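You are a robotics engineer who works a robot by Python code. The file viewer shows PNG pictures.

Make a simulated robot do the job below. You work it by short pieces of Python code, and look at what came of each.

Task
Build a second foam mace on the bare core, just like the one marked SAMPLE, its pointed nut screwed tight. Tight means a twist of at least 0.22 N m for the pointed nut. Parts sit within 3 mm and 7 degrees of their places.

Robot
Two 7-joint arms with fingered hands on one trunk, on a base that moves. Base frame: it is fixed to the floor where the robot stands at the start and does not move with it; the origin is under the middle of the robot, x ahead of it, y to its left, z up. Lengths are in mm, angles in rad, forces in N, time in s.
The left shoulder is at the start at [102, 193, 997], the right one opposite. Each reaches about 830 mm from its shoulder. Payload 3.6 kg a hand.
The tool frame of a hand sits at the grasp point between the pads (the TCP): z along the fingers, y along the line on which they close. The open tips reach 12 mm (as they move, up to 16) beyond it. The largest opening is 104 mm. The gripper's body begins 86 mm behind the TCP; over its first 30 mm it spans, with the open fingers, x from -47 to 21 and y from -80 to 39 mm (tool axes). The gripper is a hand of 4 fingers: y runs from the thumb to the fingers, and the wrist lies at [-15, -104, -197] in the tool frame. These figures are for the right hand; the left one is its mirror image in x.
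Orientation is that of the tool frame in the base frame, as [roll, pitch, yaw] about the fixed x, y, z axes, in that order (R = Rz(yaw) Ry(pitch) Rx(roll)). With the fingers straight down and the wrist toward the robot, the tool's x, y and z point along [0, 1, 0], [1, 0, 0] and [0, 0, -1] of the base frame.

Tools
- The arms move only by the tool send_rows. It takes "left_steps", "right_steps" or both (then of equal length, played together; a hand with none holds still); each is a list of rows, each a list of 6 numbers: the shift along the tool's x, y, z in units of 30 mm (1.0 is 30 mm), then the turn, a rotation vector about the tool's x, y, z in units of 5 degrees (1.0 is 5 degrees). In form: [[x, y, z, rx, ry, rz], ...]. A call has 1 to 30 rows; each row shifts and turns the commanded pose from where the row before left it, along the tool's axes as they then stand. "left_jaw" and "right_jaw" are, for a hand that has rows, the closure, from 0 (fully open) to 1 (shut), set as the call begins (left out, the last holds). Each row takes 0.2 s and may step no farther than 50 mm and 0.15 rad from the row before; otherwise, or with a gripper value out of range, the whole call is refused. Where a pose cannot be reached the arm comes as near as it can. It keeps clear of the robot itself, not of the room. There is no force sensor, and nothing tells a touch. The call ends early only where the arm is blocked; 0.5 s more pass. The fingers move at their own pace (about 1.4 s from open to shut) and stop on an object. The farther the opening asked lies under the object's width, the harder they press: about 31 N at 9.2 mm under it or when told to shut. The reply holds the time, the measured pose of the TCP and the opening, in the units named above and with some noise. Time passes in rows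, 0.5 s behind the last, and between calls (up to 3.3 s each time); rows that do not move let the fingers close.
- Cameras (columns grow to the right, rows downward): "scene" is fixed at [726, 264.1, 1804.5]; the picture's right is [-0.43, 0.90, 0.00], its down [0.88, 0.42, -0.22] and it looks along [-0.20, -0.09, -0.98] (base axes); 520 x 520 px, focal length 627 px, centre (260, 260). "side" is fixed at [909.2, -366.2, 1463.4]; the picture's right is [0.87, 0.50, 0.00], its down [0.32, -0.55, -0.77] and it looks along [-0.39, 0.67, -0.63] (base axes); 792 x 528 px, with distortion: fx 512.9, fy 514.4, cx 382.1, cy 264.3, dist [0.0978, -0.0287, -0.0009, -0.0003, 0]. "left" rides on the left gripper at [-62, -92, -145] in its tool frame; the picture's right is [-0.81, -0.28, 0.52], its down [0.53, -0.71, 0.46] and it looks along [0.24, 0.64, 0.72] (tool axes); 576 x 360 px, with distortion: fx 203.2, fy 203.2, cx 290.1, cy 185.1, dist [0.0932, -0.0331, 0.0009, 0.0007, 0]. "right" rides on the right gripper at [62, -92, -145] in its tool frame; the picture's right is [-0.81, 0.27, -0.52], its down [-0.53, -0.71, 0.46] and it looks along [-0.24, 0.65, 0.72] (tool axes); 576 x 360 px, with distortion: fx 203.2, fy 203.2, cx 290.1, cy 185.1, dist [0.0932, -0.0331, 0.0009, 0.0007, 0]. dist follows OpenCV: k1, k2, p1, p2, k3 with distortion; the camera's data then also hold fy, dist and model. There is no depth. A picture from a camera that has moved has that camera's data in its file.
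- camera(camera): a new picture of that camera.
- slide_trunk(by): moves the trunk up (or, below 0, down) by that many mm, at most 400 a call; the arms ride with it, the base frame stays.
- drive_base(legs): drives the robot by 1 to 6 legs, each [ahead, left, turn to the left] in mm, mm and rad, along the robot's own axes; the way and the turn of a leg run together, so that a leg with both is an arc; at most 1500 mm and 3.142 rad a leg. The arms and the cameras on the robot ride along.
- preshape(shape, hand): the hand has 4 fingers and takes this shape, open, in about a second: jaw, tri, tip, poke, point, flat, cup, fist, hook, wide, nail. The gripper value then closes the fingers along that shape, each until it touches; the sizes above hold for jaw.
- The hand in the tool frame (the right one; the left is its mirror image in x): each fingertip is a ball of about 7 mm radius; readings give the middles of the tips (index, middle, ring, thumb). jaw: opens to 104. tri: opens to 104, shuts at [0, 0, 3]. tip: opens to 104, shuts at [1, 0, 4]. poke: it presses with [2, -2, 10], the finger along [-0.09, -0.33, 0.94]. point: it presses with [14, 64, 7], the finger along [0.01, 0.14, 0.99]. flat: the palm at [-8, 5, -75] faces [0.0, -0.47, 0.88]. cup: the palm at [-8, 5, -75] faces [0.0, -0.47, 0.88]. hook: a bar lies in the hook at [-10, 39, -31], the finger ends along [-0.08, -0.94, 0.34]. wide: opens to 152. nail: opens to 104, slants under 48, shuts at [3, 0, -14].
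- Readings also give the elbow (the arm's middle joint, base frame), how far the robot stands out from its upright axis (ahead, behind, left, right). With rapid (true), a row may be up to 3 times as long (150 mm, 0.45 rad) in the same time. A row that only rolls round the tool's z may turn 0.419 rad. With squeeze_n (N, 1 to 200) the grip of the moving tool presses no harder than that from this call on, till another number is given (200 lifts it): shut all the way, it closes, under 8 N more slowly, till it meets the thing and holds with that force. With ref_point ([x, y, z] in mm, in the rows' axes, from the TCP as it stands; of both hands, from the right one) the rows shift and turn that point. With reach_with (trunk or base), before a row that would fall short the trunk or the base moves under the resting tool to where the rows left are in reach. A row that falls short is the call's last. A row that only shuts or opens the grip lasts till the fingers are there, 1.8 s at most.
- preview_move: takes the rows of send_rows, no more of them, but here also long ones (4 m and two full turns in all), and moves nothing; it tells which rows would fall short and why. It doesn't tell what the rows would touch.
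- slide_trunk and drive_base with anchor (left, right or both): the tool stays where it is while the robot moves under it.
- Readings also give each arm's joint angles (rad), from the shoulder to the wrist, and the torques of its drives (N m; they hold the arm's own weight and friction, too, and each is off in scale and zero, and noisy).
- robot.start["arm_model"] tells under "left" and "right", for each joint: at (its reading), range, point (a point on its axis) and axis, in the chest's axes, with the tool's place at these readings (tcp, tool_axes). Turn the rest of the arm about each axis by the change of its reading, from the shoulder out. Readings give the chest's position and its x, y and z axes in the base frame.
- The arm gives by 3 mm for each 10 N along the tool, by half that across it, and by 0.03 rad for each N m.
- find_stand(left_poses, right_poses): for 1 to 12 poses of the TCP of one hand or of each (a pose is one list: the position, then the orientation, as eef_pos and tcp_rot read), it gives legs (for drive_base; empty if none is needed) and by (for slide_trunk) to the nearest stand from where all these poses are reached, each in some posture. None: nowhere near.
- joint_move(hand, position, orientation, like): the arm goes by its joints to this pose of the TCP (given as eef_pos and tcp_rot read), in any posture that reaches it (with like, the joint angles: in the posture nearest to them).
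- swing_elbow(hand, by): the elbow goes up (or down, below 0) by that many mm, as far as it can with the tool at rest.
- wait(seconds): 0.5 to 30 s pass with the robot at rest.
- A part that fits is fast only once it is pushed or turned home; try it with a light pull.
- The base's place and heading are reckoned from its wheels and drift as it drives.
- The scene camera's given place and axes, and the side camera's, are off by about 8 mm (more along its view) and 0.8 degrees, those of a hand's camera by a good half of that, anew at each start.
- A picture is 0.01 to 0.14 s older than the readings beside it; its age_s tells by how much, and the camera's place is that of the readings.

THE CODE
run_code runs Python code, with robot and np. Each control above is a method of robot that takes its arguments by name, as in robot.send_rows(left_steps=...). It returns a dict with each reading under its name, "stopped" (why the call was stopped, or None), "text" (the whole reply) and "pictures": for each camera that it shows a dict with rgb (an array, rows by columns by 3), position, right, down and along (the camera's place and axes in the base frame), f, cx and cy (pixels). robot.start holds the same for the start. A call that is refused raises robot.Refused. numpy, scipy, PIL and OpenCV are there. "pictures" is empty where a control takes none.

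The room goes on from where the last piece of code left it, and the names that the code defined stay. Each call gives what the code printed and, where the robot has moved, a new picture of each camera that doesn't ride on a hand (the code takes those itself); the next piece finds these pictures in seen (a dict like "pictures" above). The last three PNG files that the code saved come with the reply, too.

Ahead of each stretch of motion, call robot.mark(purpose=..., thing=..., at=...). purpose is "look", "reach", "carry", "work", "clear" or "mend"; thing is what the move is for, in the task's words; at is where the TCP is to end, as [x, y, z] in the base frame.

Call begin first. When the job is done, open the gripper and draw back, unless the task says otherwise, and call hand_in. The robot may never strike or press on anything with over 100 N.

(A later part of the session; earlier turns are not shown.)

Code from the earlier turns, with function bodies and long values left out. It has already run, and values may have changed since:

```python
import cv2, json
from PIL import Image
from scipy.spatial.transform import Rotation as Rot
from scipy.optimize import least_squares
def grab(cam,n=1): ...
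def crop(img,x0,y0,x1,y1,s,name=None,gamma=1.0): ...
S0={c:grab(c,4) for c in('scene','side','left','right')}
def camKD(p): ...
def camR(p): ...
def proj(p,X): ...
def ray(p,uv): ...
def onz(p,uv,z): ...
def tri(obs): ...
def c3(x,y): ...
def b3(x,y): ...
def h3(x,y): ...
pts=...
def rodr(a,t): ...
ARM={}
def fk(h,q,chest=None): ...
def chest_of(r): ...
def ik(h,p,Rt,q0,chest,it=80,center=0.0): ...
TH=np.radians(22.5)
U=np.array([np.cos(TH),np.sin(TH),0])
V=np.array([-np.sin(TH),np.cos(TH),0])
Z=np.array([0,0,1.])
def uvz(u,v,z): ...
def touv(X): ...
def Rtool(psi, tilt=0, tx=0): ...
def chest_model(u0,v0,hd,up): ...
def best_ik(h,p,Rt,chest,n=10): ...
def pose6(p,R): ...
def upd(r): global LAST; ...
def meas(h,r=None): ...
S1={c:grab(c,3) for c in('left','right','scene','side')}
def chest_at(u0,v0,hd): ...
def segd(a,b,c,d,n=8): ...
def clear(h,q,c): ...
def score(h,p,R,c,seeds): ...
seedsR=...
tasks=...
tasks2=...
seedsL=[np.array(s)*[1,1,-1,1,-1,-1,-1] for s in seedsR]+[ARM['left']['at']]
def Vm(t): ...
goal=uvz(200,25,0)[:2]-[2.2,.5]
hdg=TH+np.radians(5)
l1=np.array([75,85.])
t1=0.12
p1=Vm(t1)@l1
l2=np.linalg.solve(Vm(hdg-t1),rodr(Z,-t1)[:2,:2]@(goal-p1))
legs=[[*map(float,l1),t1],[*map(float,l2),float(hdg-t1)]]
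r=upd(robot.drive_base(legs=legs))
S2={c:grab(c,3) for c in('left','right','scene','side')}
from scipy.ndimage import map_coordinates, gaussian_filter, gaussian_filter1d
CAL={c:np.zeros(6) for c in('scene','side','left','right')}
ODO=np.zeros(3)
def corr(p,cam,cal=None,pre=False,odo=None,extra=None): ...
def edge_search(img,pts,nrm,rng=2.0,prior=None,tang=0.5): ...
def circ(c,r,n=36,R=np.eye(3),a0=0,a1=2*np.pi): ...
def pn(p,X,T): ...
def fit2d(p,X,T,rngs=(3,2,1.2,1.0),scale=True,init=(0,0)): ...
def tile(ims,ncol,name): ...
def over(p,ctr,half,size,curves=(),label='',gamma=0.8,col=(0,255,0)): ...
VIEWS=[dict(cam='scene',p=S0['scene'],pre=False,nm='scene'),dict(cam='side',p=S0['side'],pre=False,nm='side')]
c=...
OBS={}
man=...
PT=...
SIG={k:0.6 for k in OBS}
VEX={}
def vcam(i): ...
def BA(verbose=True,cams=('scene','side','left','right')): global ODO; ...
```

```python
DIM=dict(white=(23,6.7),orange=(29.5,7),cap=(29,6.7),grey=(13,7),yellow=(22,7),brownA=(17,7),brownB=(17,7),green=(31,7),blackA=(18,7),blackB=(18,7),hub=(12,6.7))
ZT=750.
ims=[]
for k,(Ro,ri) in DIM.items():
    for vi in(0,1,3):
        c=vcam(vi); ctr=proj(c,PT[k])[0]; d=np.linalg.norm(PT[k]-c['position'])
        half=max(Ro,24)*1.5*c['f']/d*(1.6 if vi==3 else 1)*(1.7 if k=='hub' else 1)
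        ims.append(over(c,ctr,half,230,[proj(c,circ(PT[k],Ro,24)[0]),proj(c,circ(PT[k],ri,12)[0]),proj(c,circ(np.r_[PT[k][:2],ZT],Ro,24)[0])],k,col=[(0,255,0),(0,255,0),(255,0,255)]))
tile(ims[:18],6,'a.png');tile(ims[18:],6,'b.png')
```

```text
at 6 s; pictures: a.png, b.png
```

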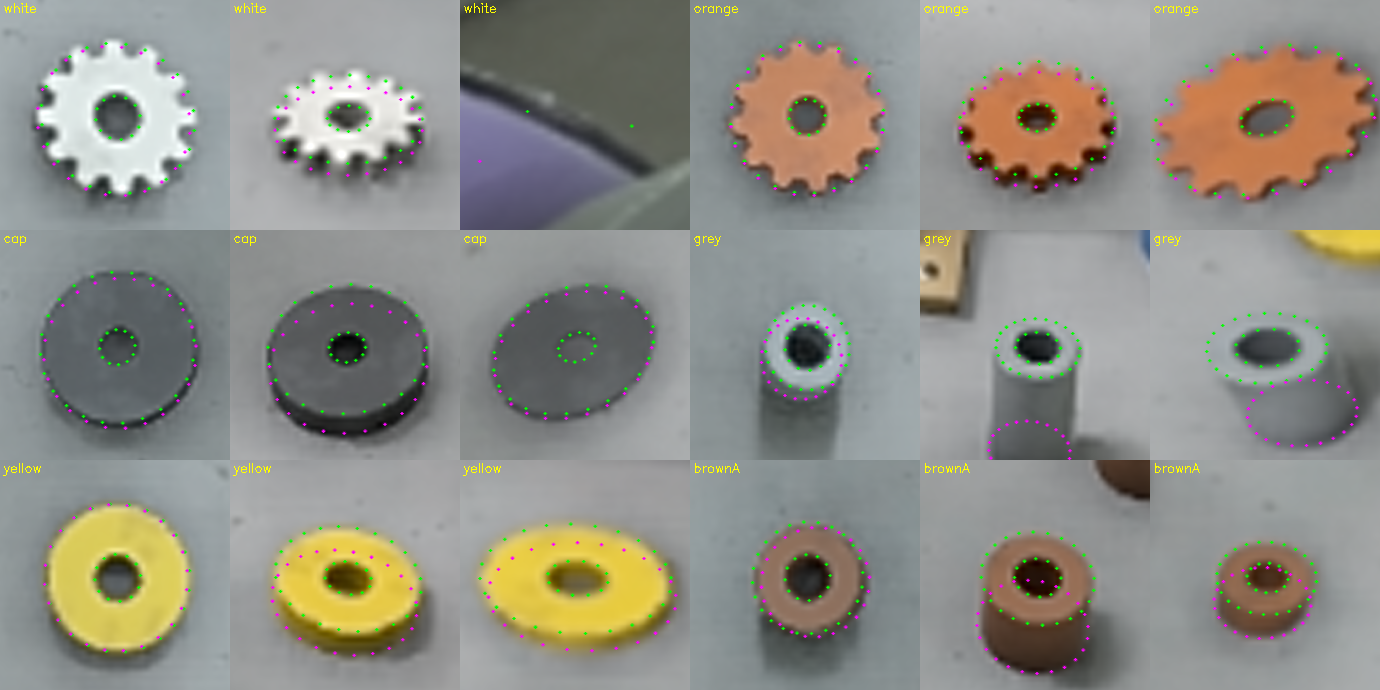

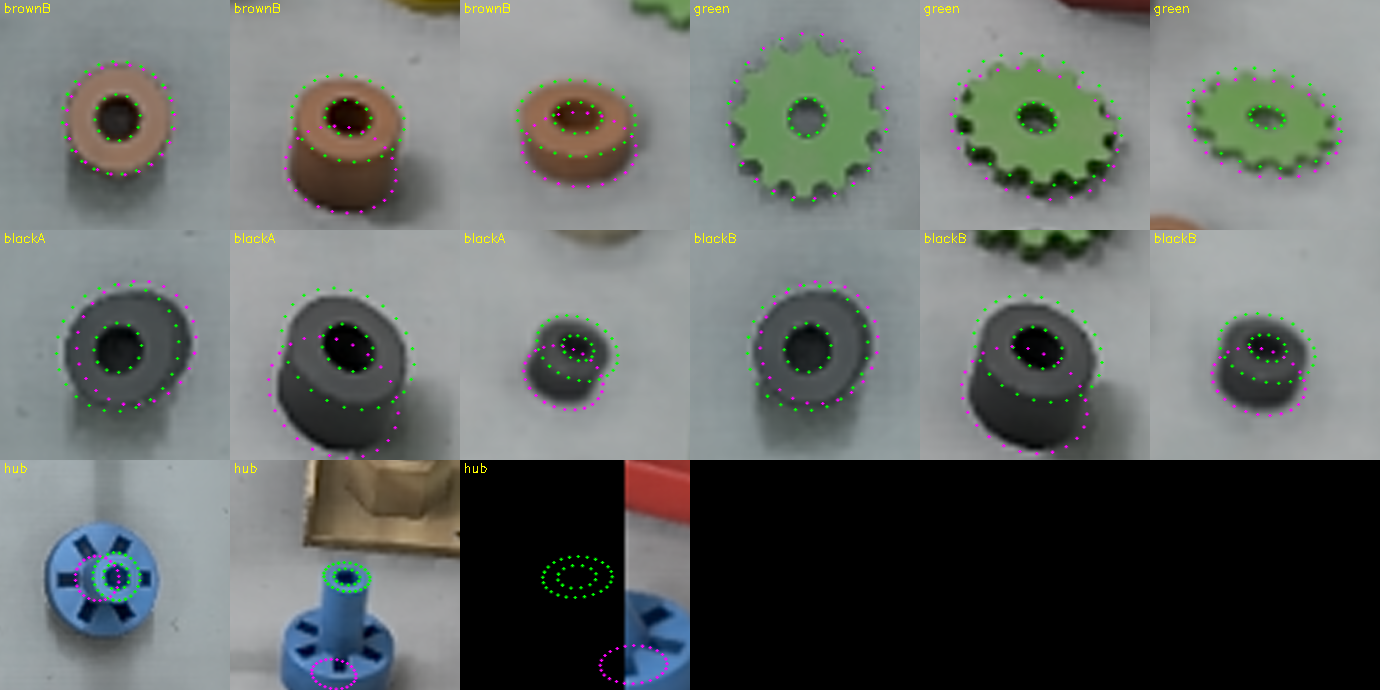

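```python
def inpoly(P,poly):
    x,y=P[...,0],P[...,1]; ins=np.zeros(x.shape,bool); n=len(poly)
    for i in range(n):
        (x1,y1),(x2,y2)=poly[i],poly[(i+1)%n]
        if y1!=y2: ins^=((y1>y)!=(y2>y))&(x<(x2-x1)*(y-y1)/(y2-y1)+x1)
    return ins
def seg(a,b,n):
    a=np.asarray(a,float);b=np.asarray(b,float); t=((np.arange(n)+1.0)/(n+1))[:,None]; d=b-a
    return a+d*t,np.tile(d/(np.linalg.norm(d)+1e-9),(n,1))
class Tube:
    def __init__(s,z0,z1,Ro,ri=0,Rtop=None,n=40,ns=6,ends=(1,1)): s.z0,s.z1,s.Ro,s.ri,s.n,s.ns,s.ends=z0,z1,Ro,ri,n,ns,ends; s.Rt=Ro if Rtop is None else Rtop
    def curves(s,cam):
        o=[]
        if s.ends[1]: o.append(circ([0,0,s.z1],s.Rt,s.n))
        if s.ends[0]: o.append(circ([0,0,s.z0],s.Ro,s.n))
        if s.ri: o+=[circ([0,0,s.z1],s.ri,20)]
        a=np.arctan2(cam[1],cam[0]); d=np.hypot(cam[0],cam[1]); Rc=s.Ro+(s.Rt-s.Ro)*(cam[2]-s.z0)/(s.z1-s.z0); b=np.arccos(np.clip(Rc/d,-1,1))
        for t in(a+b,a-b): e=np.array([np.cos(t),np.sin(t),0]); o.append(seg(e*s.Ro+Z*s.z0,e*s.Rt+Z*s.z1,s.ns))
        return o
    def inside(s,X,m=0.15):
        r=np.hypot(X[...,0],X[...,1]); Rz=s.Ro+(s.Rt-s.Ro)*(X[...,2]-s.z0)/(s.z1-s.z0)
        return (X[...,2]>s.z0-1e-3)&(X[...,2]<s.z1-1e-3)&(r<Rz-m)&(r>s.ri+m if s.ri else True)
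class Prism:
    def __init__(s,poly,z0,z1,ne=3,nv=2,R=np.eye(3),hole=False,ends=(1,1)): s.poly=np.asarray(poly,float);s.z0,s.z1,s.ne,s.nv,s.R,s.hole,s.ends=z0,z1,ne,nv,R,hole,ends
    def curves(s,cam):
        o=[];n=len(s.poly)
        for i in range(n):
            a,b=s.poly[i],s.poly[(i+1)%n]; ne=s.ne if np.isscalar(s.ne) else s.ne[i]
            if ne and s.ends[1]: o.append(seg([*a,s.z1],[*b,s.z1],ne))
            if not s.hole:
                if ne and s.ends[0]: o.append(seg([*a,s.z0],[*b,s.z0],ne))
                if s.nv: o.append(seg([*a,s.z0],[*a,s.z1],s.nv))
        return [(x@s.R.T,t@s.R.T) for x,t in o]
    def inside(s,X,m=0.05):
        if s.hole: return np.zeros(X.shape[:-1],bool)
        X=X@s.R; k=(X[...,2]>s.z0+1e-3)&(X[...,2]<s.z1-1e-3); o=np.zeros(k.shape,bool); o[k]=inpoly(X[k],s.poly); return o
class Hole:
    def __init__(s,z,r): s.z,s.r=z,r
    def curves(s,cam): return [circ([0,0,s.z],s.r,20)]
    def inside(s,X): return np.zeros(X.shape[:-1],bool)
def hexp(af,a0=0): a=np.radians(a0+30+60*np.arange(6)); return af/np.sqrt(3)*np.stack([np.cos(a),np.sin(a)],1)  # flats face a0
def rect(x0,x1,y0,y1,a=0): return np.array([[x0,y0],[x1,y0],[x1,y1],[x0,y1]])@rodr(Z,np.radians(a))[:2,:2].T
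def gearp(Ro,Rr,w,n=12):
    o=[]
    for i in range(n): o+=list(np.array([[np.sqrt(Rr**2-w*w/4),-w/2],[Ro,-w/2],[Ro,w/2],[np.sqrt(Rr**2-w*w/4),w/2]])@rodr(Z,2*np.pi*i/n)[:2,:2].T)
    return np.array(o)
def m_ring(d): return [Tube(-d['h'],0,d['Ro'],d['ri'])]
def m_gear(d): return [Prism(gearp(d['Ro'],d['Rr'],d['w']),-d['h'],0,ne=1,nv=0),Hole(0,d['ri'])]
def m_hub(d):
    zt=-d['hs']
    return [Tube(zt,0,d['Rs'],n=28),Prism(hexp(d['af']),-5,0,ne=2,hole=True),Tube(-d['h'],zt,d['Ro'],n=48,ns=4)]+[Prism(rect(d['s0'],d['s1'],-d['sw']/2,d['sw']/2,60*i),zt-5,zt,ne=[3,2,3,2],hole=True) for i in range(6)]
def m_nut(d): return [Tube(-d['h'],-d['hc'],d['Ro'],ns=3),Tube(-d['hc'],0,d['Rc'],Rtop=d['Rt'],ns=8,ends=(0,0))]
def pose_of(d):
    return uvz(d['u'],d['v'],d['z']),rodr(U,np.radians(d.get('tu',0)))@rodr(V,np.radians(d.get('tv',0)))@rodr(Z,TH+np.radians(d.get('yaw',0)))
def mcurves(mf,d,c,pose=None):
    t,R=pose or pose_of(d); cam=(c['position']-t)@R; prs=mf(d); cs=[x for pr in prs for x in pr.curves(cam)]
    return np.vstack([x for x,_ in cs]),np.vstack([x for _,x in cs]),prs,cam,t,R
STEPS=np.r_[np.arange(0.6,12,0.6),np.arange(12,130,1.5)]
def mvis(mf,d,c,pose=None,occ=None):
    X,T,prs,cam,t,R=mcurves(mf,d,c,pose); dd=cam-X; dd/=np.linalg.norm(dd,axis=1,keepdims=True)
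    Q=X[:,None]+dd[:,None]*STEPS[None,:,None]; hid=np.zeros(len(X),bool)
    for pr in prs: hid|=pr.inside(Q).any(1)
    Xw=X@R.T+t; a,n=pn(c,Xw,T@R.T); cc=(Xw-c['position'])@camR(c)
    vis=~hid&(cc[:,2]>0)&(np.hypot(cc[:,0],cc[:,1])<1.62*cc[:,2])&(np.abs((dd*T).sum(1))<0.97)
    if occ is not None: vis&=~occ(Xw,c)
    m=c.get('mask')
    if m is not None:
        H,W=m.shape; vis&=~m[np.clip(a[:,1].round().astype(int),0,H-1),np.clip(a[:,0].round().astype(int),0,W-1)]
    return Xw,T@R.T,a,n,vis
def mfit(mf,d,cams,free,rngs=(2.5,1.5,1.0,0.8),prior={},posef=None,occ=None,sig=0.3,quiet=False):
    d=dict(d); d0=dict(d); pf=posef or (lambda dd,i:pose_of(dd))
    for rg in rngs:
        data=[]
        for i,c in enumerate(cams):
            Xw,T,a,n,vis=mvis(mf,d,c,pf(d,i),occ); o,s=edge_search(c['rgb'].astype(np.float32),a,n,rg)
            w=np.minimum(s/10,1)*vis; k=w>0.15; data.append((k,a[k]+n[k]*o[k,None],n[k],w[k]))
        def f(x):
            e=dict(d); e.update(zip(free,x)); r=[]
            for i,(c,(k,tg,n,w)) in enumerate(zip(cams,data)):
                if not k.any(): continue
                X,T,prs,cam,t,R=mcurves(mf,e,c,pf(e,i)); q=((proj(c,X[k]@R.T+t)-tg)*n).sum(1)/sig
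                r.append(w*np.sign(q)*np.sqrt(np.log1p(q*q)))
            r.append(np.array([(e[k]-d0[k])/prior.get(k,20) for k in free])); return np.concatenate(r)
        x=np.array([d[k] for k in free],float)
        s=least_squares(lambda y:f(x+y),np.zeros(len(x)),max_nfev=8,diff_step=None,x_scale=1.0,jac='2-point'); d.update(zip(free,map(float,x+s.x)))
    sd=np.sqrt(np.diag(np.linalg.inv(s.jac.T@s.jac)))
    d['_cost']=float(np.mean(s.fun**2)); d['_sd']=dict(zip(free,sd)); d['_n']=[int(k[0].sum()) for k in data]
    if not quiet: print(' '.join('%s=%.2f(%.2f)'%(k,d[k],e) for k,e in zip(free,sd)),'n',d['_n'],'cost %.2f'%d['_cost'])
    return d
def mshow(mf,d,c,size=300,pose=None,label='',occ=None,pad=1.25,dots=True,gamma=0.8):
    Xw,T,a,n,vis=mvis(mf,d,c,pose,occ); lo,hi=a.min(0),a.max(0)
    return over(c,(lo+hi)/2,min(max((hi-lo).max()/2*pad,8),300),size,[a[vis]] if dots else [],label,gamma)
PART={}
def mk(k,mf,**kw): u,v,z=touv(PT[k]); PART[k]=[mf,dict(u=u,v=v,z=z,**kw)]
for k in('brownA','brownB','blackA','blackB'): mk(k,m_ring,Ro=16,ri=7.2,h=24)
mk('grey',m_ring,Ro=12,ri=7.2,h=42);mk('yellow',m_ring,Ro=22,ri=7.2,h=8);mk('cap',m_ring,Ro=29,ri=7.2,h=12)
mk('white',m_gear,Ro=24,Rr=19,w=5,ri=7.2,h=7,yaw=0);mk('orange',m_gear,Ro=30,Rr=25,w=6.5,ri=7.2,h=8,yaw=0);mk('green',m_gear,Ro=30,Rr=25,w=6.5,ri=7.2,h=8,yaw=0)
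mk('hub',m_hub,Rs=12,af=12.5,hs=46,h=68,Ro=30,s0=13,s1=24,sw=8,yaw=33)
mk('nuttip',m_nut,h=46,hc=34,Ro=17,Rc=14,Rt=1.5)
ims=[]
for k,(mf,d) in PART.items():
    cams=[vcam(0),vcam(1)]
    if mf is m_gear:
        d=min([mfit(mf,dict(d,yaw=y),cams,['yaw'],rngs=(1.5,),quiet=True) for y in range(0,30,5)],key=lambda e:e['_cost'])
    print(k,end=' '); d=mfit(mf,d,cams,[x for x in d if x[0]!='_']); PART[k][1]=d
    ims+=[mshow(mf,d,c,230,label=k) for c in cams]
tile(ims,6,'a.png')
```

```text
brownA u=716.07(0.07) v=-148.55(0.09) z=773.30(0.18) Ro=16.06(0.06) ri=7.15(0.09) h=25.51(0.34) n [80, 93] cost 0.40
brownB u=748.78(0.07) v=-78.43(0.10) z=773.47(0.19) Ro=16.15(0.07) ri=7.02(0.09) h=24.95(0.34) n [78, 94] cost 0.44
blackA u=840.26(0.06) v=-258.66(0.07) z=774.54(0.17) Ro=15.87(0.06) ri=7.14(0.08) h=25.98(0.33) n [78, 93] cost 0.42
blackB u=839.43(0.07) v=-173.56(0.08) z=774.65(0.17) Ro=15.84(0.06) ri=7.17(0.09) h=26.04(0.34) n [80, 93] cost 0.43
grey u=692.19(0.08) v=2.78(0.10) z=795.92(0.21) Ro=12.89(0.07) ri=7.02(0.10) h=43.79(0.50) n [78, 88] cost 0.47
yellow u=776.64(0.06) v=12.71(0.08) z=759.24(0.18) Ro=21.48(0.05) ri=7.03(0.10) h=0.53(0.32) n [100, 96] cost 0.20
cap u=575.41(0.08) v=-146.73(0.10) z=759.72(0.19) Ro=29.46(0.07) ri=7.29(0.10) h=12.58(0.34) n [79, 92] cost 0.45
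white u=555.34(0.07) v=253.02(0.10) z=756.37(0.18) Ro=23.52(0.10) Rr=19.04(0.10) w=5.44(0.14) ri=7.12(0.11) h=0.06(0.20) yaw=2.11(0.19) n [116, 116] cost 0.15
orange u=586.84(0.08) v=-29.71(0.10) z=755.67(0.19) Ro=29.05(0.13) Rr=24.66(0.13) w=6.46(0.20) ri=7.43(0.10) h=9.50(0.36) yaw=10.19(0.21) n [90, 81] cost 0.46
green u=844.83(0.07) v=-93.86(0.09) z=757.78(0.17) Ro=29.33(0.12) Rr=24.67(0.12) w=6.47(0.17) ri=7.43(0.09) h=9.39(0.35) yaw=0.08(0.18) n [89, 82] cost 0.41
hub u=753.26(0.05) v=113.48(0.07) z=817.98(0.19) Rs=12.07(0.07) af=12.06(0.24) hs=44.88(0.21) h=70.28(0.30) Ro=29.35(0.06) s0=13.68(0.18) s1=24.98(0.13) sw=7.88(0.16) yaw=33.20(0.24) n [173, 185] cost 0.34
nuttip u=641.33(0.09) v=245.47(0.14) z=795.60(11.22) h=48.68(11.22) hc=33.96(11.22) Ro=17.27(0.07) Rc=16.55(0.58) Rt=2.94(4.77) n [66, 67] cost 0.37
at 6 s; pictures: a.png
```

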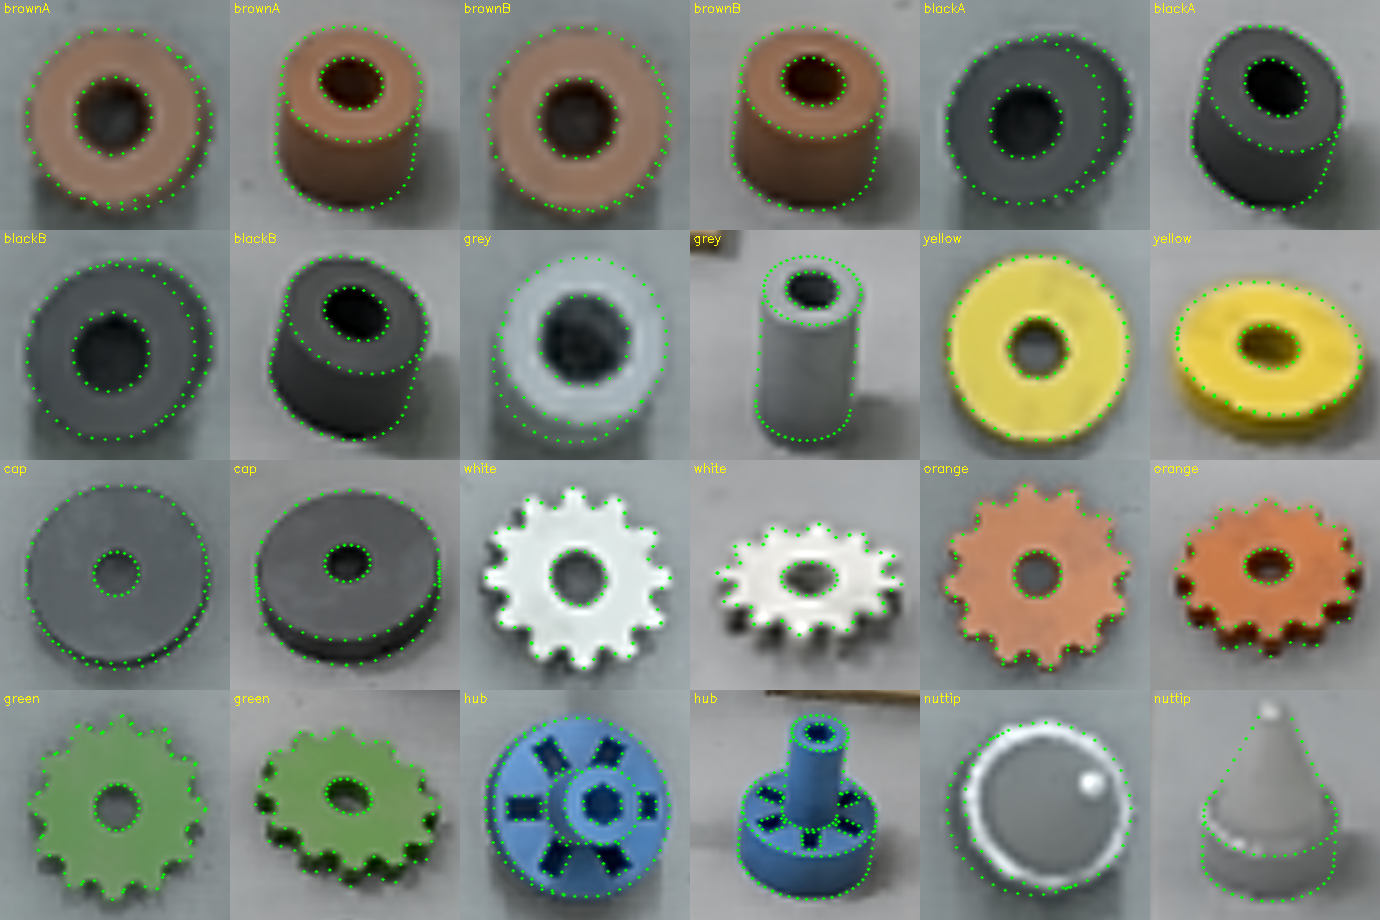

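```python
for k,h in(('yellow',10),('white',8)):
    mf,d=PART[k]; d['h']=h; print(k,end=' '); PART[k][1]=mfit(mf,d,[vcam(0),vcam(1)],[x for x in d if x[0]!='_'],rngs=(1.0,0.8),prior={'h':1.0})
def m_stand(d):
    return [Prism(rect(-d['a'],d['a'],-d['a'],d['a']),-d['t'],0,ne=14,nv=0),Prism(hexp(d['af1'],30),0,d['h1'],ne=6,nv=3),Prism(hexp(d['af2'],30),d['h1'],d['h2'],ne=4,nv=1,ends=(0,1))]
d=dict(u=612,v=113,z=755,yaw=0,a=48,t=7,af1=55,h1=35,af2=28,h2=50)
ST=mfit(m_stand,d,[vcam(0),vcam(1)],list(d),rngs=(4,3,2,1.5,1,0.8))
print(touv(tri([(vcam(1),np.array([498.,74.5])),(vcam(6),h3(807,295)),(vcam(7),h3(148,355))])[0]))
d=dict(ST,u=795,v=300)
SS=mfit(m_stand,d,[vcam(0),vcam(1)],['u','v','z','yaw'],rngs=(6,4,3,2,1.5,1,0.8))
ims=[mshow(m_stand,x,vcam(i),400,pad=1.1) for x in(ST,SS) for i in(0,1,7)]
tile(ims,3,'a.png')
def rectify(c,o,ex,ey,x0,x1,y0,y1,s=8,grid=10,gamma=0.7):
    xs=np.arange(x0,x1,1/s);ys=np.arange(y1,y0,-1/s); XX,YY=np.meshgrid(xs,ys)
    uv=proj(c,(o+XX[...,None]*ex+YY[...,None]*ey).reshape(-1,3)).reshape(*XX.shape,2).astype(np.float32)
    im=cv2.remap(((np.clip(c['rgb'],0,255)/255.)**gamma*255).astype(np.float32),uv[...,0],uv[...,1],cv2.INTER_CUBIC); im=np.clip(im,0,255).astype(np.uint8)
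    if grid:
        for x in np.arange(np.ceil(x0/grid)*grid,x1,grid):
            for y in np.arange(np.ceil(y0/grid)*grid,y1,grid): cv2.circle(im,(int(round((x-x0)*s)),int(round((y1-y)*s))),1,(0,255,0),-1)
            cv2.putText(im,'%d'%x,(int((x-x0)*s)-8,12),0,0.38,(255,255,0),1)
        for y in np.arange(np.ceil(y0/grid)*grid,y1,grid): cv2.putText(im,'%d'%y,(0,int((y1-y)*s)+4),0,0.38,(255,255,0),1)
    return im
o=uvz(SS['u'],SS['v'],0); ims=[]
for ph in(-30,-150):
    er=rodr(Z,TH+np.radians(ph+SS['yaw']))[:,0]; et=np.cross(Z,er); sg=np.sign(et@(vcam(1)['position']-o))
    ims.append(rectify(vcam(1),o+sg*3.5*et,er,Z,-10,75,960,1140,7))
tile(ims,2,'b.png')
```

```text
yellow u=776.71(0.07) v=12.73(0.09) z=759.19(0.19) Ro=21.44(0.06) ri=7.03(0.10) h=10.98(0.32) n [78, 91] cost 0.30
white u=555.38(0.09) v=253.00(0.12) z=756.39(0.20) Ro=23.57(0.12) Rr=19.06(0.14) w=5.43(0.19) ri=7.12(0.11) h=9.38(0.35) yaw=2.16(0.25) n [80, 81] cost 0.21
u=615.53(0.05) v=112.69(0.08) z=755.15(0.22) yaw=-0.68(0.10) a=48.69(0.05) t=0.20(0.28) af1=51.14(0.16) h1=36.04(0.31) af2=29.40(0.22) h2=52.51(0.32) n [182, 176] cost 0.38
[ 784.576  271.078 1135.059]
u=786.89(0.08) v=295.91(0.16) z=756.88(0.33) yaw=-0.69(0.18) n [137, 136] cost 0.59
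at 6 s; pictures: a.png, b.png
```

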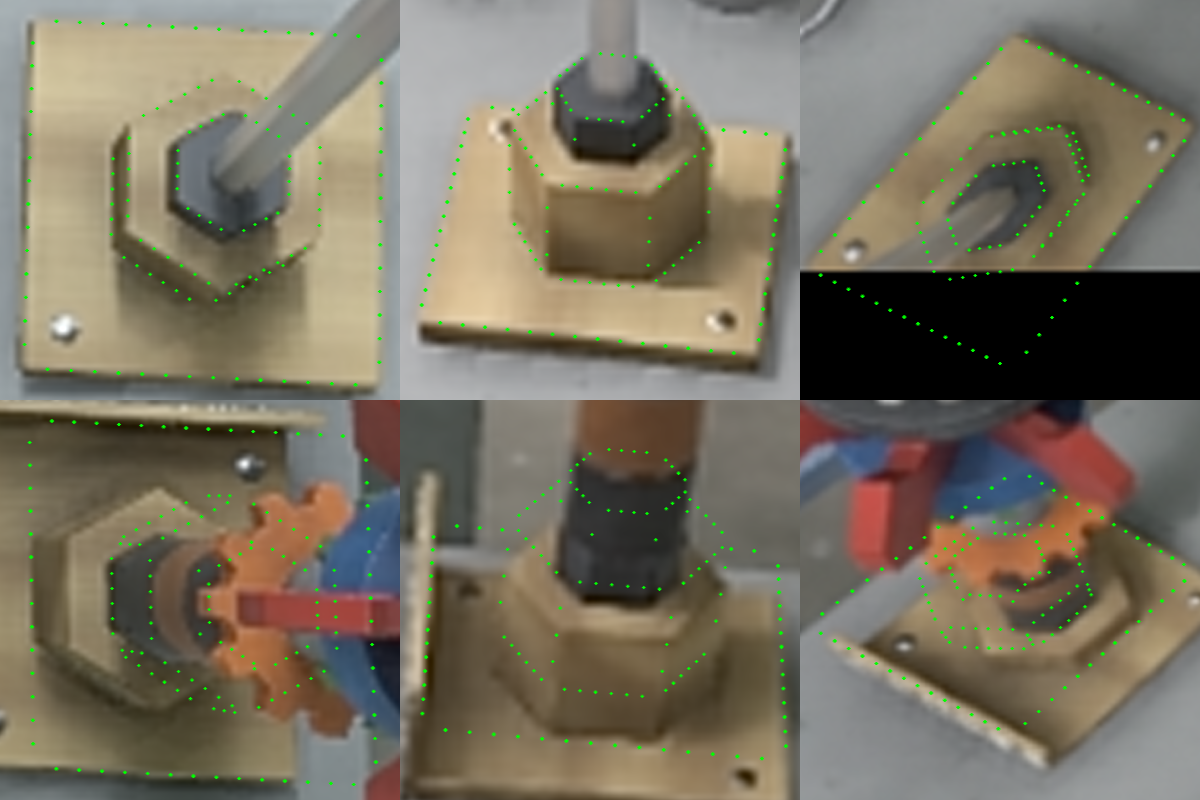

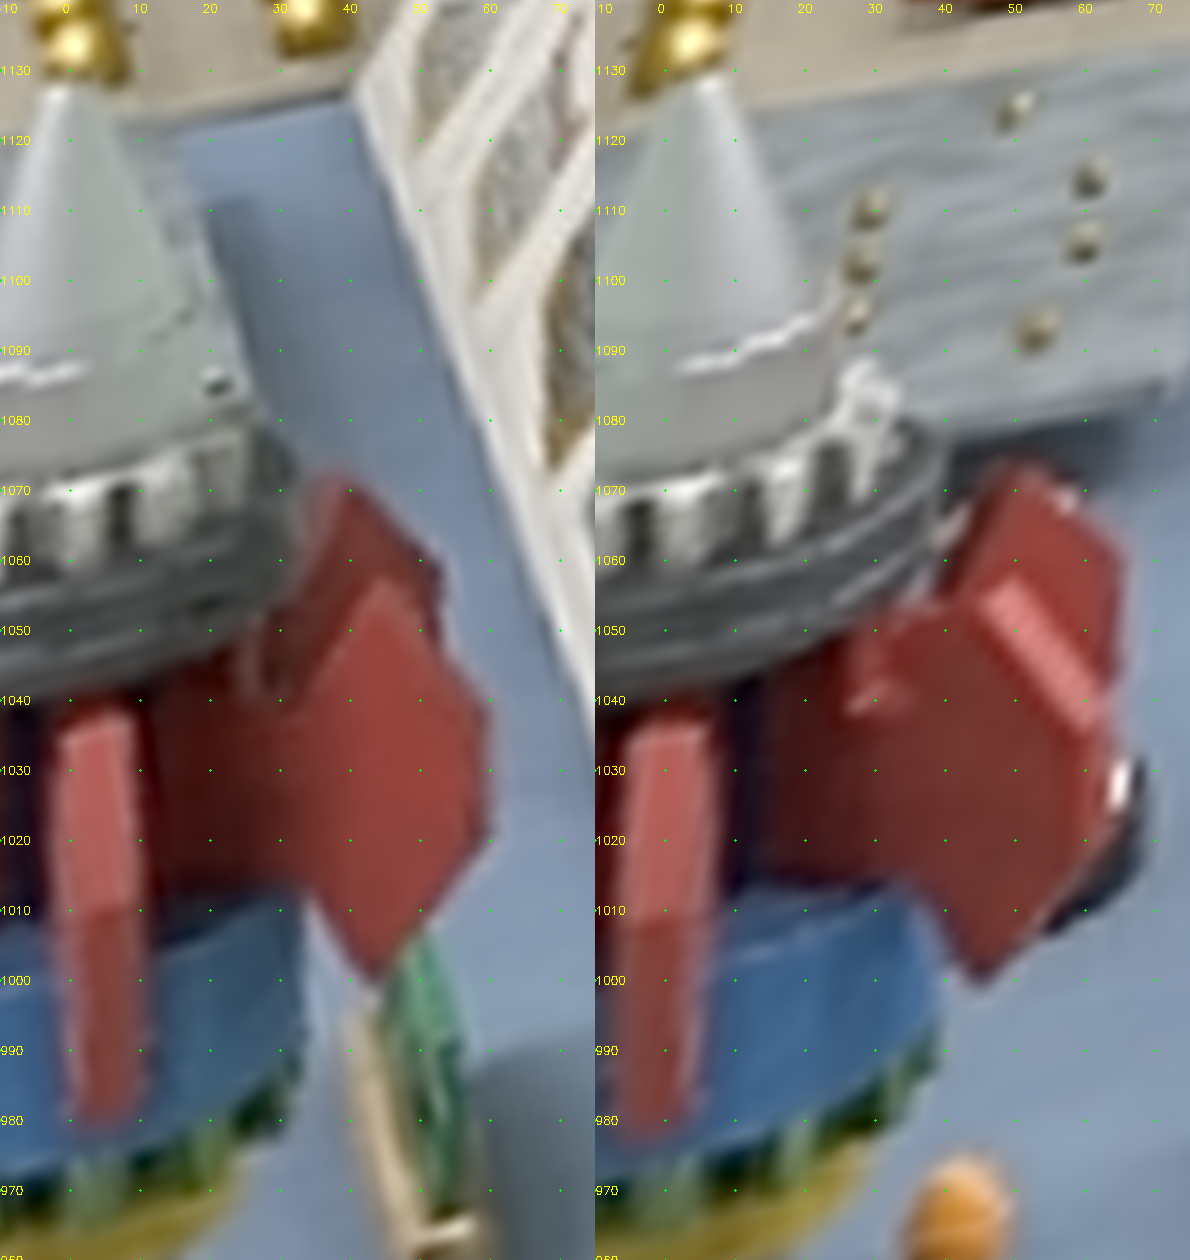

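```python
robot.mark(purpose='reach',thing='black grip ring',at=[float(x) for x in uvz(839,-173,765)])
r=upd(robot.preshape(shape='tip',hand='right')); print(r['text'])
p=grab('right',2); crop(p['rgb'],0,0,576,360,2.2,'a.png');
```

```text
time_s: 7.0
left_eef_pos: [377.0, 578.5, 1320.0]
left_tcp_rot: [3.141, 0.001, 2.042]
left_opening: 103.6
left_shape: jaw
left_fingertips: [[-6.0, 57.6, 3.9], [11.1, 58.4, 3.4], [27.6, 59.9, -0.5], [-0.5, -58.2, 2.3]]
left_joint angles: [0.607, 2.138, 0.52, 1.754, 2.051, -1.442, 0.433]
left_joint torques: [4.43, 9.15, 5.16, -1.72, -0.41, 0.62, -0.03]
left_elbow: [27.1, 528.8, 1373.4]
right_eef_pos: [711.4, 320.5, 1326.1]
right_tcp_rot: [-3.14, 0.002, 2.043]
right_opening: 97.9
right_shape: tip
right_fingertips: [[0.0, 58.3, 1.8], [-9.2, -4.3, -46.2], [-25.5, -5.9, -51.1], [0.3, -59.0, 2.5]]
right_joint angles: [2.59, 0.257, -1.335, 1.08, -1.745, 1.723, -2.34]
right_joint torques: [11.44, 0.0, 3.41, -1.33, -0.33, -0.51, -0.11]
right_elbow: [571.2, 28.1, 1359.6]
trunk travel left (down, up): [-423.0, 113.0]
robot x, y, heading: [174.5, 98.9, 0.472]
stands out: [647.0, 260.0, 524.0, 318.0]
chest position: [216.4, 119.4, 1199.1]
chest axes: [[0.7995, 0.4071, -0.4417], [-0.4538, 0.8911, 0.0], [0.3936, 0.2005, 0.8972]]
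at 8 s; pictures: scene, side, a.png
```

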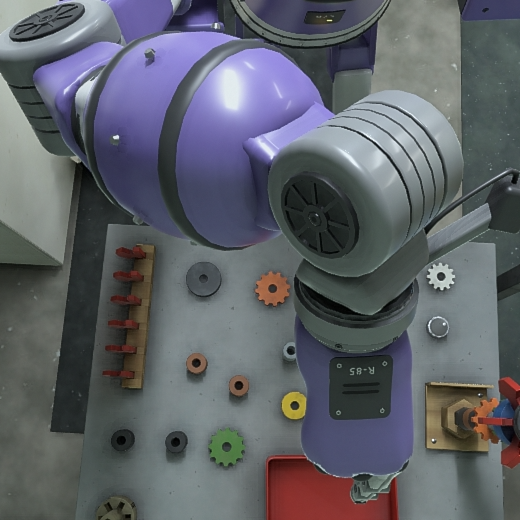

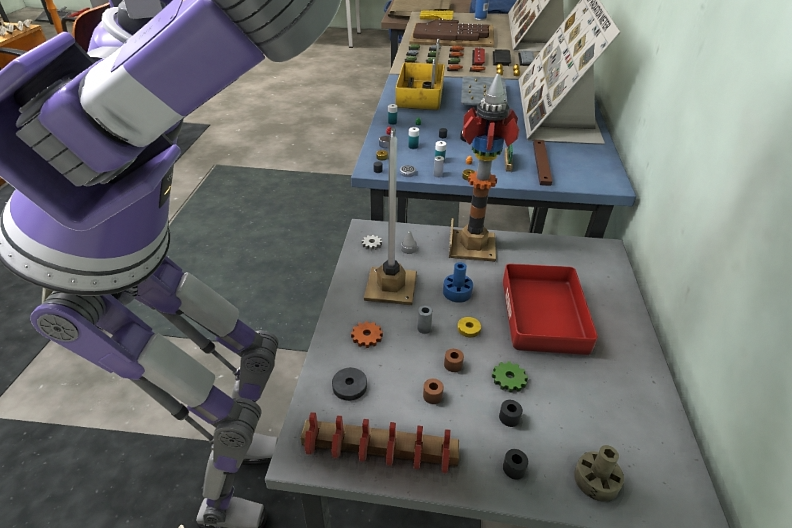

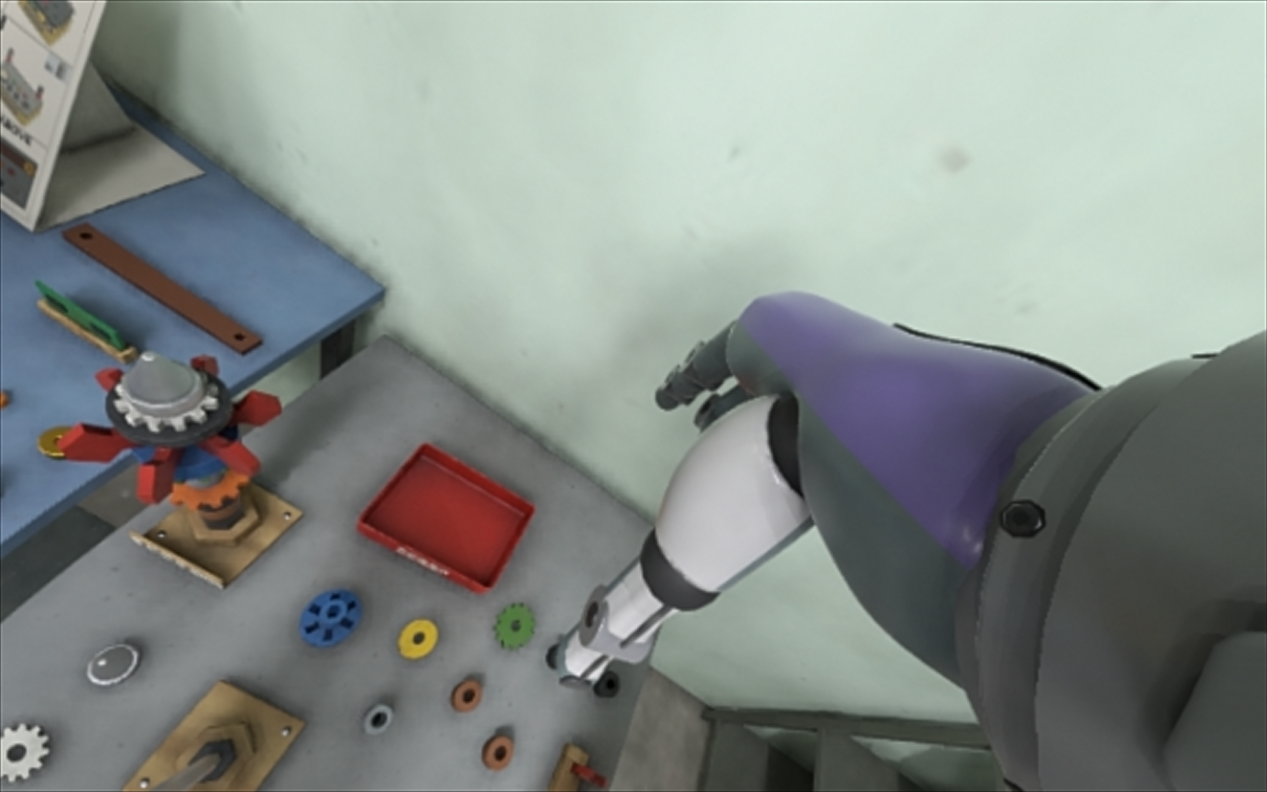

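```python
from scipy.spatial.transform import Slerp
CMD={h:meas(h) for h in('left','right')}
def path_rows(p0,R0_,wps,v=36,w=0.125,blend=35,acc=3):
    # wps: list of (p,R); returns poses sampled with eased speed and rounded corners
    P=[np.array(p0,float)]+[np.array(p,float) for p,_ in wps]; Rs=Rot.from_matrix([R0_]+[R for _,R in wps])
    L=[max(np.linalg.norm(P[i+1]-P[i])/v,(Rs[i].inv()*Rs[i+1]).magnitude()/w,1e-4) for i in range(len(wps))]
    s=np.r_[0,np.cumsum(L)]; T=s[-1]; sl=Slerp(s,Rs); P=np.array(P)
    def pos(t):
        x=np.array([np.interp(t,s,P[:,k]) for k in range(3)])
        for i in range(1,len(s)-1):
            b=min(blend/v,L[i-1]/2,L[i]/2)
            if abs(t-s[i])<b:
                a=(t-s[i]+b)/(2*b); A=P[i]-(P[i]-P[i-1])*b/L[i-1]; B=P[i]+(P[i+1]-P[i])*b/L[i]
                x=(1-a)**2*A+2*a*(1-a)*P[i]+a*a*B
        return x
    n=1
    while True:
        k=np.arange(n); sp=np.minimum(1,np.minimum((k+1)/acc,(n-k)/acc))
        if sp.sum()>=T-1e-6: break
        n+=1
    ts=np.minimum(np.cumsum(sp)/sp.sum()*T,T)
    return [(pos(t),sl(t).as_matrix()) for t in ts]
def to_rows(p,R,poses):
    rows=[]
    for p1,R1 in poses:
        rows.append([float(x) for x in np.r_[R.T@(p1-p)/30,np.degrees(Rot.from_matrix(R.T@R1).as_rotvec())/5]]); p,R=p1,R1
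    return rows
def state(h):
    p,R=meas(h); e=np.degrees(Rot.from_matrix(R@CMD[h][1].T).as_rotvec())
    print(h,'t=%.1f'%LAST['time_s'],'uvz',touv(p).round(1),'err',touv(p-CMD[h][0]).round(1),touv(e).round(2),'open',LAST[h+'_opening'],'tips',LAST[h+'_fingertips'][0],LAST[h+'_fingertips'][3],'\n   q',np.array(LAST[h+'_joint angles']).round(2),'elbow',touv(LAST[h+'_elbow']).round(0),'chest z',LAST['chest position'][2])
def move(h,wps,jaw=None,v=36,w=0.125,blend=35,sq=None,preview=False,pad=0,acc=3,quiet=False,lead=0):
    p,R=CMD[h]; poses=[(p,R)]*lead+path_rows(p,R,wps,v,w,blend,acc); poses+=[poses[-1]]*pad
    rows=to_rows(p,R,poses)
    if preview:
        if len(rows)>30:
            idx=np.unique(np.linspace(0,len(poses)-1,30).round().astype(int)); rows=to_rows(p,R,[poses[i] for i in idx])
        r=robot.preview_move(**{h+'_steps':rows}); print(len(poses),'rows;',r['text']); return r
    for i in range(0,len(rows),30):
        kw={h+'_steps':rows[i:i+30]}
        if jaw is not None: kw[h+'_jaw']=float(jaw)
        if sq is not None: kw['squeeze_n']=sq
        r=upd(robot.send_rows(**kw)); CMD[h]=poses[min(i+30,len(rows))-1]
        if r['stopped']:
            print(r['text']); CMD[h]=meas(h); state(h); raise RuntimeError('stopped')
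    if not quiet: state(h)
    return r
def mark(purpose,thing,at): robot.mark(purpose=purpose,thing=thing,at=[round(float(x),1) for x in at])
def jaw_for(w): return float(np.clip(1-w/104,0,1))
def snap(h,nm=None,n=3,add=True):
    p=grab(h,n); p['tcp']=meas(h); p['tips']=np.array(LAST[h+'_fingertips']); p['shape']=LAST[h+'_shape']
    if add: VIEWS.append(dict(cam=h,p=p,pre=False,nm=nm or '%s%d'%(h[0],len(VIEWS))))
    return p
W1=(uvz(825,-120,960),Rtool(15,20)); W2=(uvz(839,-178,815),Rtool(15,30))
move('right',[W1,W2,(uvz(839,-173,763),Rtool(15,30)),(uvz(820,-150,860),Rtool(15,30)),(uvz(680,30,1110),Rtool(15,30)),(uvz(613,113,1115),Rtool(15,30)),(uvz(613,113,822),Rtool(15,30))],preview=True)
```

```text
43 rows; right hand would fall short: row 12, 13, 14, 15 (row 12: joint 7 at its end (1 is at the shoulder); short by 57.0 mm and 0.07 rad; another posture of the arm reaches the last pose; with reach_with the robot looks for a place from which the rows are in reach)
right fingertips at the last pose, as now bent (base frame): [[568.0, 376.0, 820.0], [539.0, 313.0, 858.0], [547.0, 296.0, 858.0], [474.0, 304.0, 820.0]]
at 10 s; pictures: scene, side
```

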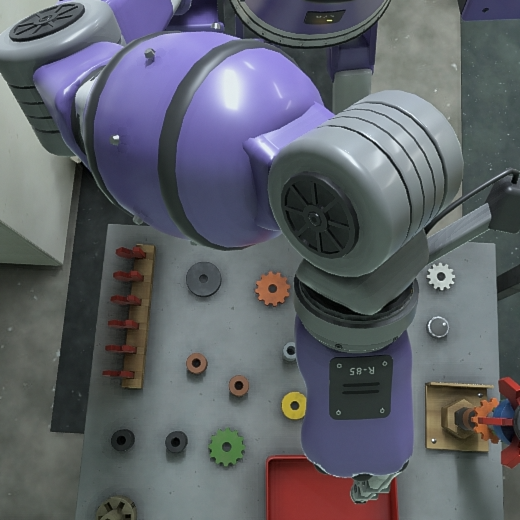

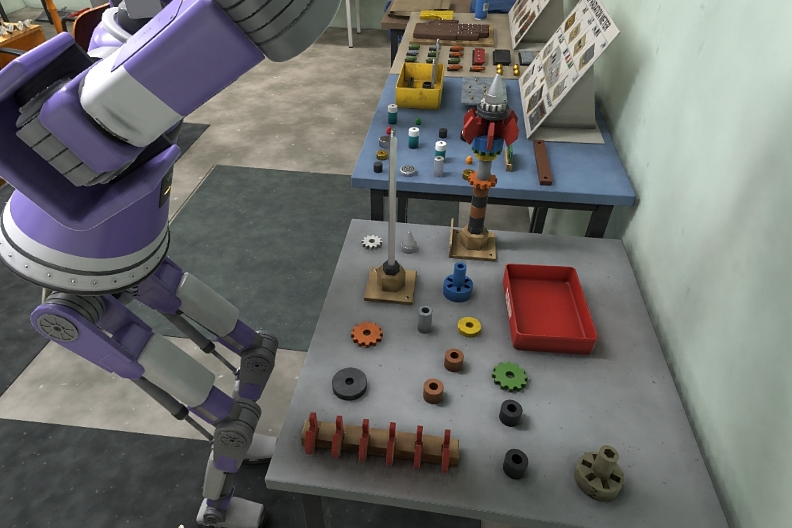

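```python
CH=chest_of(LAST)
def all_ik(h,p,R,c=None,n=14):
    c=c or CH; o=best_ik(h,p,R,c,n); res=[]
    for m,q in o:
        if not any(np.abs(q-q2).max()<0.5 for _,q2 in res): res.append((m,q))
    return res
keys=[('blackB',uvz(839,-173,763),Rtool(15,30)),('orange',uvz(587,-30,755),Rtool(15,30)),('top15',uvz(613,113,1110),Rtool(15,30)),('top40',uvz(613,113,1110),Rtool(40,30)),('low15',uvz(613,113,820),Rtool(15,30)),('low40',uvz(613,113,820),Rtool(40,30)),('hub',uvz(753,113,800),Rtool(60,30)),
 ('r0',uvz(620,-280,800),Rtool(0)),('r180',uvz(580,-280,800),Rtool(180)),('c-60',uvz(578,93,1060),Rtool(-60)),('c0',uvz(613,73,1060),Rtool(0)),('c60',uvz(648,93,1060),Rtool(60)),('c120',uvz(648,133,1060),Rtool(120)),('c180',uvz(613,153,1060),Rtool(180)),('c240',uvz(578,133,1060),Rtool(240))]
for n,p,R in keys:
    print(n)
    for m,q in all_ik('right',p,R): print('    %.2f'%m,q.round(2),'elbow',touv(fk('right',q,CH)[2][3]).round(0),'clear %.0f'%clear('right',q,CH))
```

```text
blackB
    0.79 [ 1.12  0.47 -0.3   0.82  1.28 -1.   -0.39] elbow [ 485. -281.  986.] clear 435
    0.62 [ 1.66  0.7  -1.92  0.82 -0.27  0.53  2.38] elbow [ 528. -323. 1089.] clear 464
    0.57 [ 1.15  0.17  0.45  0.82  0.62 -1.27 -0.6 ] elbow [ 498. -210.  972.] clear 404
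orange
    0.46 [ 0.98  1.02 -1.33  2.06  0.26 -0.53  1.45] elbow [ 397. -405. 1030.] clear 409
    0.46 [ 0.49  0.83 -0.7   2.06  0.56 -0.68  0.85] elbow [ 325. -378.  967.] clear 398
    0.46 [ 0.24  0.45 -0.25  2.06  0.68 -0.96  0.33] elbow [ 256. -293.  906.] clear 341
    0.28 [ 0.5   0.84 -0.72  2.06 -2.59  0.67 -2.27] elbow [ 328. -380.  969.] clear 399
    0.03 [-1.12  2.5   0.43  2.06 -0.59 -0.71  2.96] elbow [ 549. -318. 1162.] clear 411
top15
    0.25 [ 2.06  0.63 -1.29  2.26  1.16 -1.26  1.68] elbow [ 558. -303. 1208.] clear 243
    0.25 [ 2.1   0.64 -1.34  2.26 -1.98  1.23 -1.44] elbow [ 556. -305. 1217.] clear 243
    0.06 [-0.56  2.51  1.3   2.26  1.24 -0.84  1.87] elbow [ 522. -307. 1325.] clear 243
top40
    0.45 [ 1.89  0.63 -1.12  2.06  1.48 -1.16  0.99] elbow [ 557. -304. 1166.] clear 308
    0.45 [ 2.06  0.68 -1.32  2.06 -1.59  1.   -2.15] elbow [ 552. -316. 1205.] clear 308
    0.09 [-0.61  2.47  1.27  2.06  1.8  -0.61  0.94] elbow [ 525. -316. 1309.] clear 308
low15
    0.47 [ 1.33  0.63 -1.51  2.05  0.32 -0.91  1.64] elbow [ 498. -306. 1018.] clear 363
    0.47 [ 0.66  0.33 -0.72  2.05  0.34 -1.15  0.86] elbow [ 368. -239.  900.] clear 338
    0.07 [ 1.02  0.57 -1.16  2.05 -2.79  1.   -1.82] elbow [ 448. -295.  962.] clear 360
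low40
    0.65 [ 1.74  0.6  -1.91  1.86  0.85 -0.4   1.19] elbow [ 548. -297. 1104.] clear 413
    0.65 [ 1.09  0.56 -1.08  1.86  0.95 -0.87  0.58] elbow [ 465. -293.  974.] clear 404
    0.65 [ 1.46  0.64 -1.56  1.86 -2.18  0.59 -2.27] elbow [ 517. -308. 1048.] clear 413
    0.03 [ 0.57 -0.18 -0.17  1.86 -2.62  1.55  2.97] elbow [337. -98. 889.] clear 251
hub
    0.59 [ 1.7   0.19 -1.8   0.73 -0.66  0.85  2.41] elbow [ 573. -171. 1084.] clear 399
    0.55 [ 1.44  0.15 -1.04  0.74  1.68 -1.09 -0.57] elbow [ 548. -164. 1030.] clear 396
    0.45 [ 1.52  0.18 -1.27  0.73 -1.24  1.01  2.55] elbow [ 556. -171. 1045.] clear 400
    0.03 [ 1.91 -0.37  2.52  0.74 -1.47 -1.18 -1.4 ] elbow [ 562.  -43. 1132.] clear 322
r0
    0.35 [ 0.97  1.48 -1.2   2.17  0.34 -0.77  1.34] elbow [ 338. -468. 1148.] clear 456
    0.35 [ 0.08  1.21 -0.13  2.17  0.47 -0.9   0.93] elbow [ 287. -454. 1075.] clear 450
    0.34 [ 0.11  0.65  0.2   2.17  0.51 -1.19  0.31] elbow [ 237. -361.  951.] clear 395
    0.18 [ 0.1   1.27 -0.19  2.17 -2.69  0.87 -2.15] elbow [ 294. -459. 1088.] clear 452
    0.06 [ 1.06  1.48 -1.29  2.17 -2.81  0.76 -1.79] elbow [ 340. -468. 1150.] clear 456
    0.04 [ 0.38 -0.    0.56  2.17 -2.83  1.51  2.75] elbow [ 280. -178.  877.] clear 261
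r180
    0.32 [ 1.62  1.05 -1.64  1.6   1.73 -1.69 -2.53] elbow [ 462. -406. 1118.] clear 492
    0.22 [-0.88  2.35  0.49  1.6  -0.93  1.23  0.42] elbow [ 523. -358. 1219.] clear 458
    0.03 [ 1.95 -0.37  2.11  1.6  -2.09 -1.33  2.2 ] elbow [ 569.  -50. 1153.] clear 321
c-60
    0.21 [ 2.61 -0.06 -1.85  1.81 -1.25  1.8  -0.32] elbow [ 538.  -96. 1353.] clear 217
    0.20 [ 2.65 -0.07 -1.88  1.81  1.93 -1.75  2.8 ] elbow [ 530.  -93. 1363.] clear 212
c0
    0.32 [ 2.39  0.36 -1.66  2.2   1.26 -1.63  1.91] elbow [ 568. -223. 1294.] clear 213
    0.32 [ 2.44  0.35 -1.7   2.2  -1.86  1.58 -1.22] elbow [ 563. -222. 1307.] clear 213
c60
    0.51 [ 1.98  0.56 -1.29  2.01  1.34 -1.25  0.49] elbow [ 568. -282. 1184.] clear 309
    0.38 [ 2.12  0.58 -1.45  2.01 -1.74  1.12 -2.62] elbow [ 564. -288. 1219.] clear 309
c120
    0.72 [ 2.19  0.32 -1.6   1.45 -0.9   1.22  2.17] elbow [ 585. -209. 1240.] clear 363
    0.55 [ 1.93  0.27 -1.21  1.45  1.92 -1.46 -0.83] elbow [ 589. -197. 1171.] clear 375
c180
    0.21 [ 2.25 -0.09 -1.72  1.01 -0.69  1.8   1.22] elbow [ 575.  -84. 1255.] clear 298
    0.10 [ 2.12 -0.08 -1.47  1.01  2.23 -1.91 -1.82] elbow [ 580.  -84. 1221.] clear 314
c240
at 10 s; pictures: none, as the robot has not moved
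```

```python
q0=np.array(LAST['right_joint angles'])
W1=(uvz(815,-130,1000),Rtool(15,20))
q1,e,a=ik('right',*W1,[1.3,0.6,-0.7,1.3,1.2,-1.0,0.1],CH,center=0.2); print(q1.round(2),e,a)
for s in np.linspace(0,1,11):
    x,R,P,A=fk('right',q0+(q1-q0)*s,CH); print('%.1f'%s,'tcp',touv(x).round(0),'cam',touv(x+R@[62,-92,-145]).round(0),'wrist',touv(P[5]).round(0),'elbow',touv(P[3]).round(0))
print(touv(onz(vcam(1),[(622,240),(720,527)],748)))
```

```text
[ 1.53  0.89 -0.86  1.59  1.3  -1.15  0.47] 1.9328852131274406e-12 8.529096374406083e-15
0.0 tcp [ 780.   24. 1325.] cam [ 684.   79. 1471.] wrist [ 677.    2. 1523.] elbow [ 540. -195. 1361.]
0.1 tcp [ 766.  103. 1314.] cam [ 702.   72. 1482.] wrist [ 703.  -22. 1489.] elbow [ 554. -213. 1332.]
0.2 tcp [ 748.  151. 1350.] cam [ 734.   39. 1493.] wrist [ 724.  -46. 1454.] elbow [ 563. -232. 1302.]
0.3 tcp [ 754.  153. 1409.] cam [ 780.  -13. 1481.] wrist [ 741.  -70. 1417.] elbow [ 568. -251. 1271.]
0.4 tcp [ 797.  111. 1457.] cam [ 826.  -68. 1433.] wrist [ 753.  -95. 1380.] elbow [ 569. -269. 1241.]
0.5 tcp [ 865.   41. 1459.] cam [ 853. -109. 1356.] wrist [ 761. -120. 1343.] elbow [ 565. -288. 1212.]
0.6 tcp [ 932.  -33. 1403.] cam [ 850. -130. 1272.] wrist [ 764. -144. 1306.] elbow [ 557. -306. 1184.]
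0.7 tcp [ 970.  -91. 1301.] cam [ 820. -134. 1206.] wrist [ 762. -168. 1271.] elbow [ 546. -324. 1159.]
0.8 tcp [ 962. -124. 1180.] cam [ 780. -132. 1170.] wrist [ 757. -192. 1238.] elbow [ 531. -342. 1137.]
0.9 tcp [ 906. -133. 1072.] cam [ 745. -135. 1159.] wrist [ 748. -215. 1208.] elbow [ 513. -359. 1119.]
1.0 tcp [ 815. -130. 1000.] cam [ 724. -145. 1158.] wrist [ 735. -236. 1180.] elbow [ 493. -375. 1104.]
[[1123.97   343.844  748.   ]
 [1101.138 -298.274  748.   ]]
at 10 s; pictures: none, as the robot has not moved
```

```python
def jmove(h,p,R,like):
    r=upd(robot.joint_move(hand=h,position=[float(x) for x in p],orientation=[float(x) for x in Rot.from_matrix(R).as_euler('xyz')],like=[float(x) for x in like]))
    CMD[h]=(np.array(p,float),R.copy()); state(h); return r
try:
    r=jmove('right',*W1,q1); print(r['text'])
    p=snap('right'); crop(p['rgb'],0,0,576,360,2.2,'a.png')
except robot.Refused as e: print('refused',e)
```

```text
right t=16.8 uvz [ 814.8 -130.4  999.5] err [-0.2 -0.4 -0.5] [ 0.25 -0.3  -0.15] open 97.9 tips [0.0, 58.3, 1.8] [0.4, -59.5, 1.7] 
   q [ 1.5   0.88 -0.83  1.59  1.28 -1.16  0.47] elbow [ 491. -376. 1100.] chest z 1199.7
time_s: 16.8
left_eef_pos: [377.0, 578.5, 1320.0]
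left_tcp_rot: [3.141, 0.001, 2.042]
left_opening: 103.6
left_shape: jaw
left_fingertips: [[-6.0, 57.6, 3.9], [11.1, 58.4, 3.4], [27.6, 59.9, -0.5], [-0.5, -58.2, 2.3]]
left_joint angles: [0.606, 2.136, 0.52, 1.756, 2.049, -1.44, 0.433]
left_joint torques: [4.28, 9.47, 5.18, -1.65, -0.4, 0.67, 0.02]
left_elbow: [26.6, 525.5, 1376.1]
right_eef_pos: [802.7, 191.3, 999.5]
right_tcp_rot: [3.135, -0.352, 2.225]
right_opening: 97.9
right_shape: tip
right_fingertips: [[0.0, 58.3, 1.8], [-9.4, -3.7, -46.6], [-24.6, -6.8, -55.9], [0.4, -59.5, 1.7]]
right_joint angles: [1.501, 0.878, -0.827, 1.593, 1.285, -1.155, 0.471]
right_joint torques: [10.9, 2.27, 5.68, 2.08, 0.1, 0.77, -0.14]
right_elbow: [597.7, -159.0, 1099.6]
trunk travel left (down, up): [-423.0, 113.0]
robot x, y, heading: [174.5, 98.9, 0.472]
stands out: [669.0, 260.0, 524.0, 496.0]
chest position: [216.3, 119.4, 1199.7]
chest axes: [[0.7998, 0.4073, -0.4409], [-0.4538, 0.8911, 0.0], [0.3929, 0.2001, 0.8975]]
at 18 s; pictures: scene, side, a.png
```

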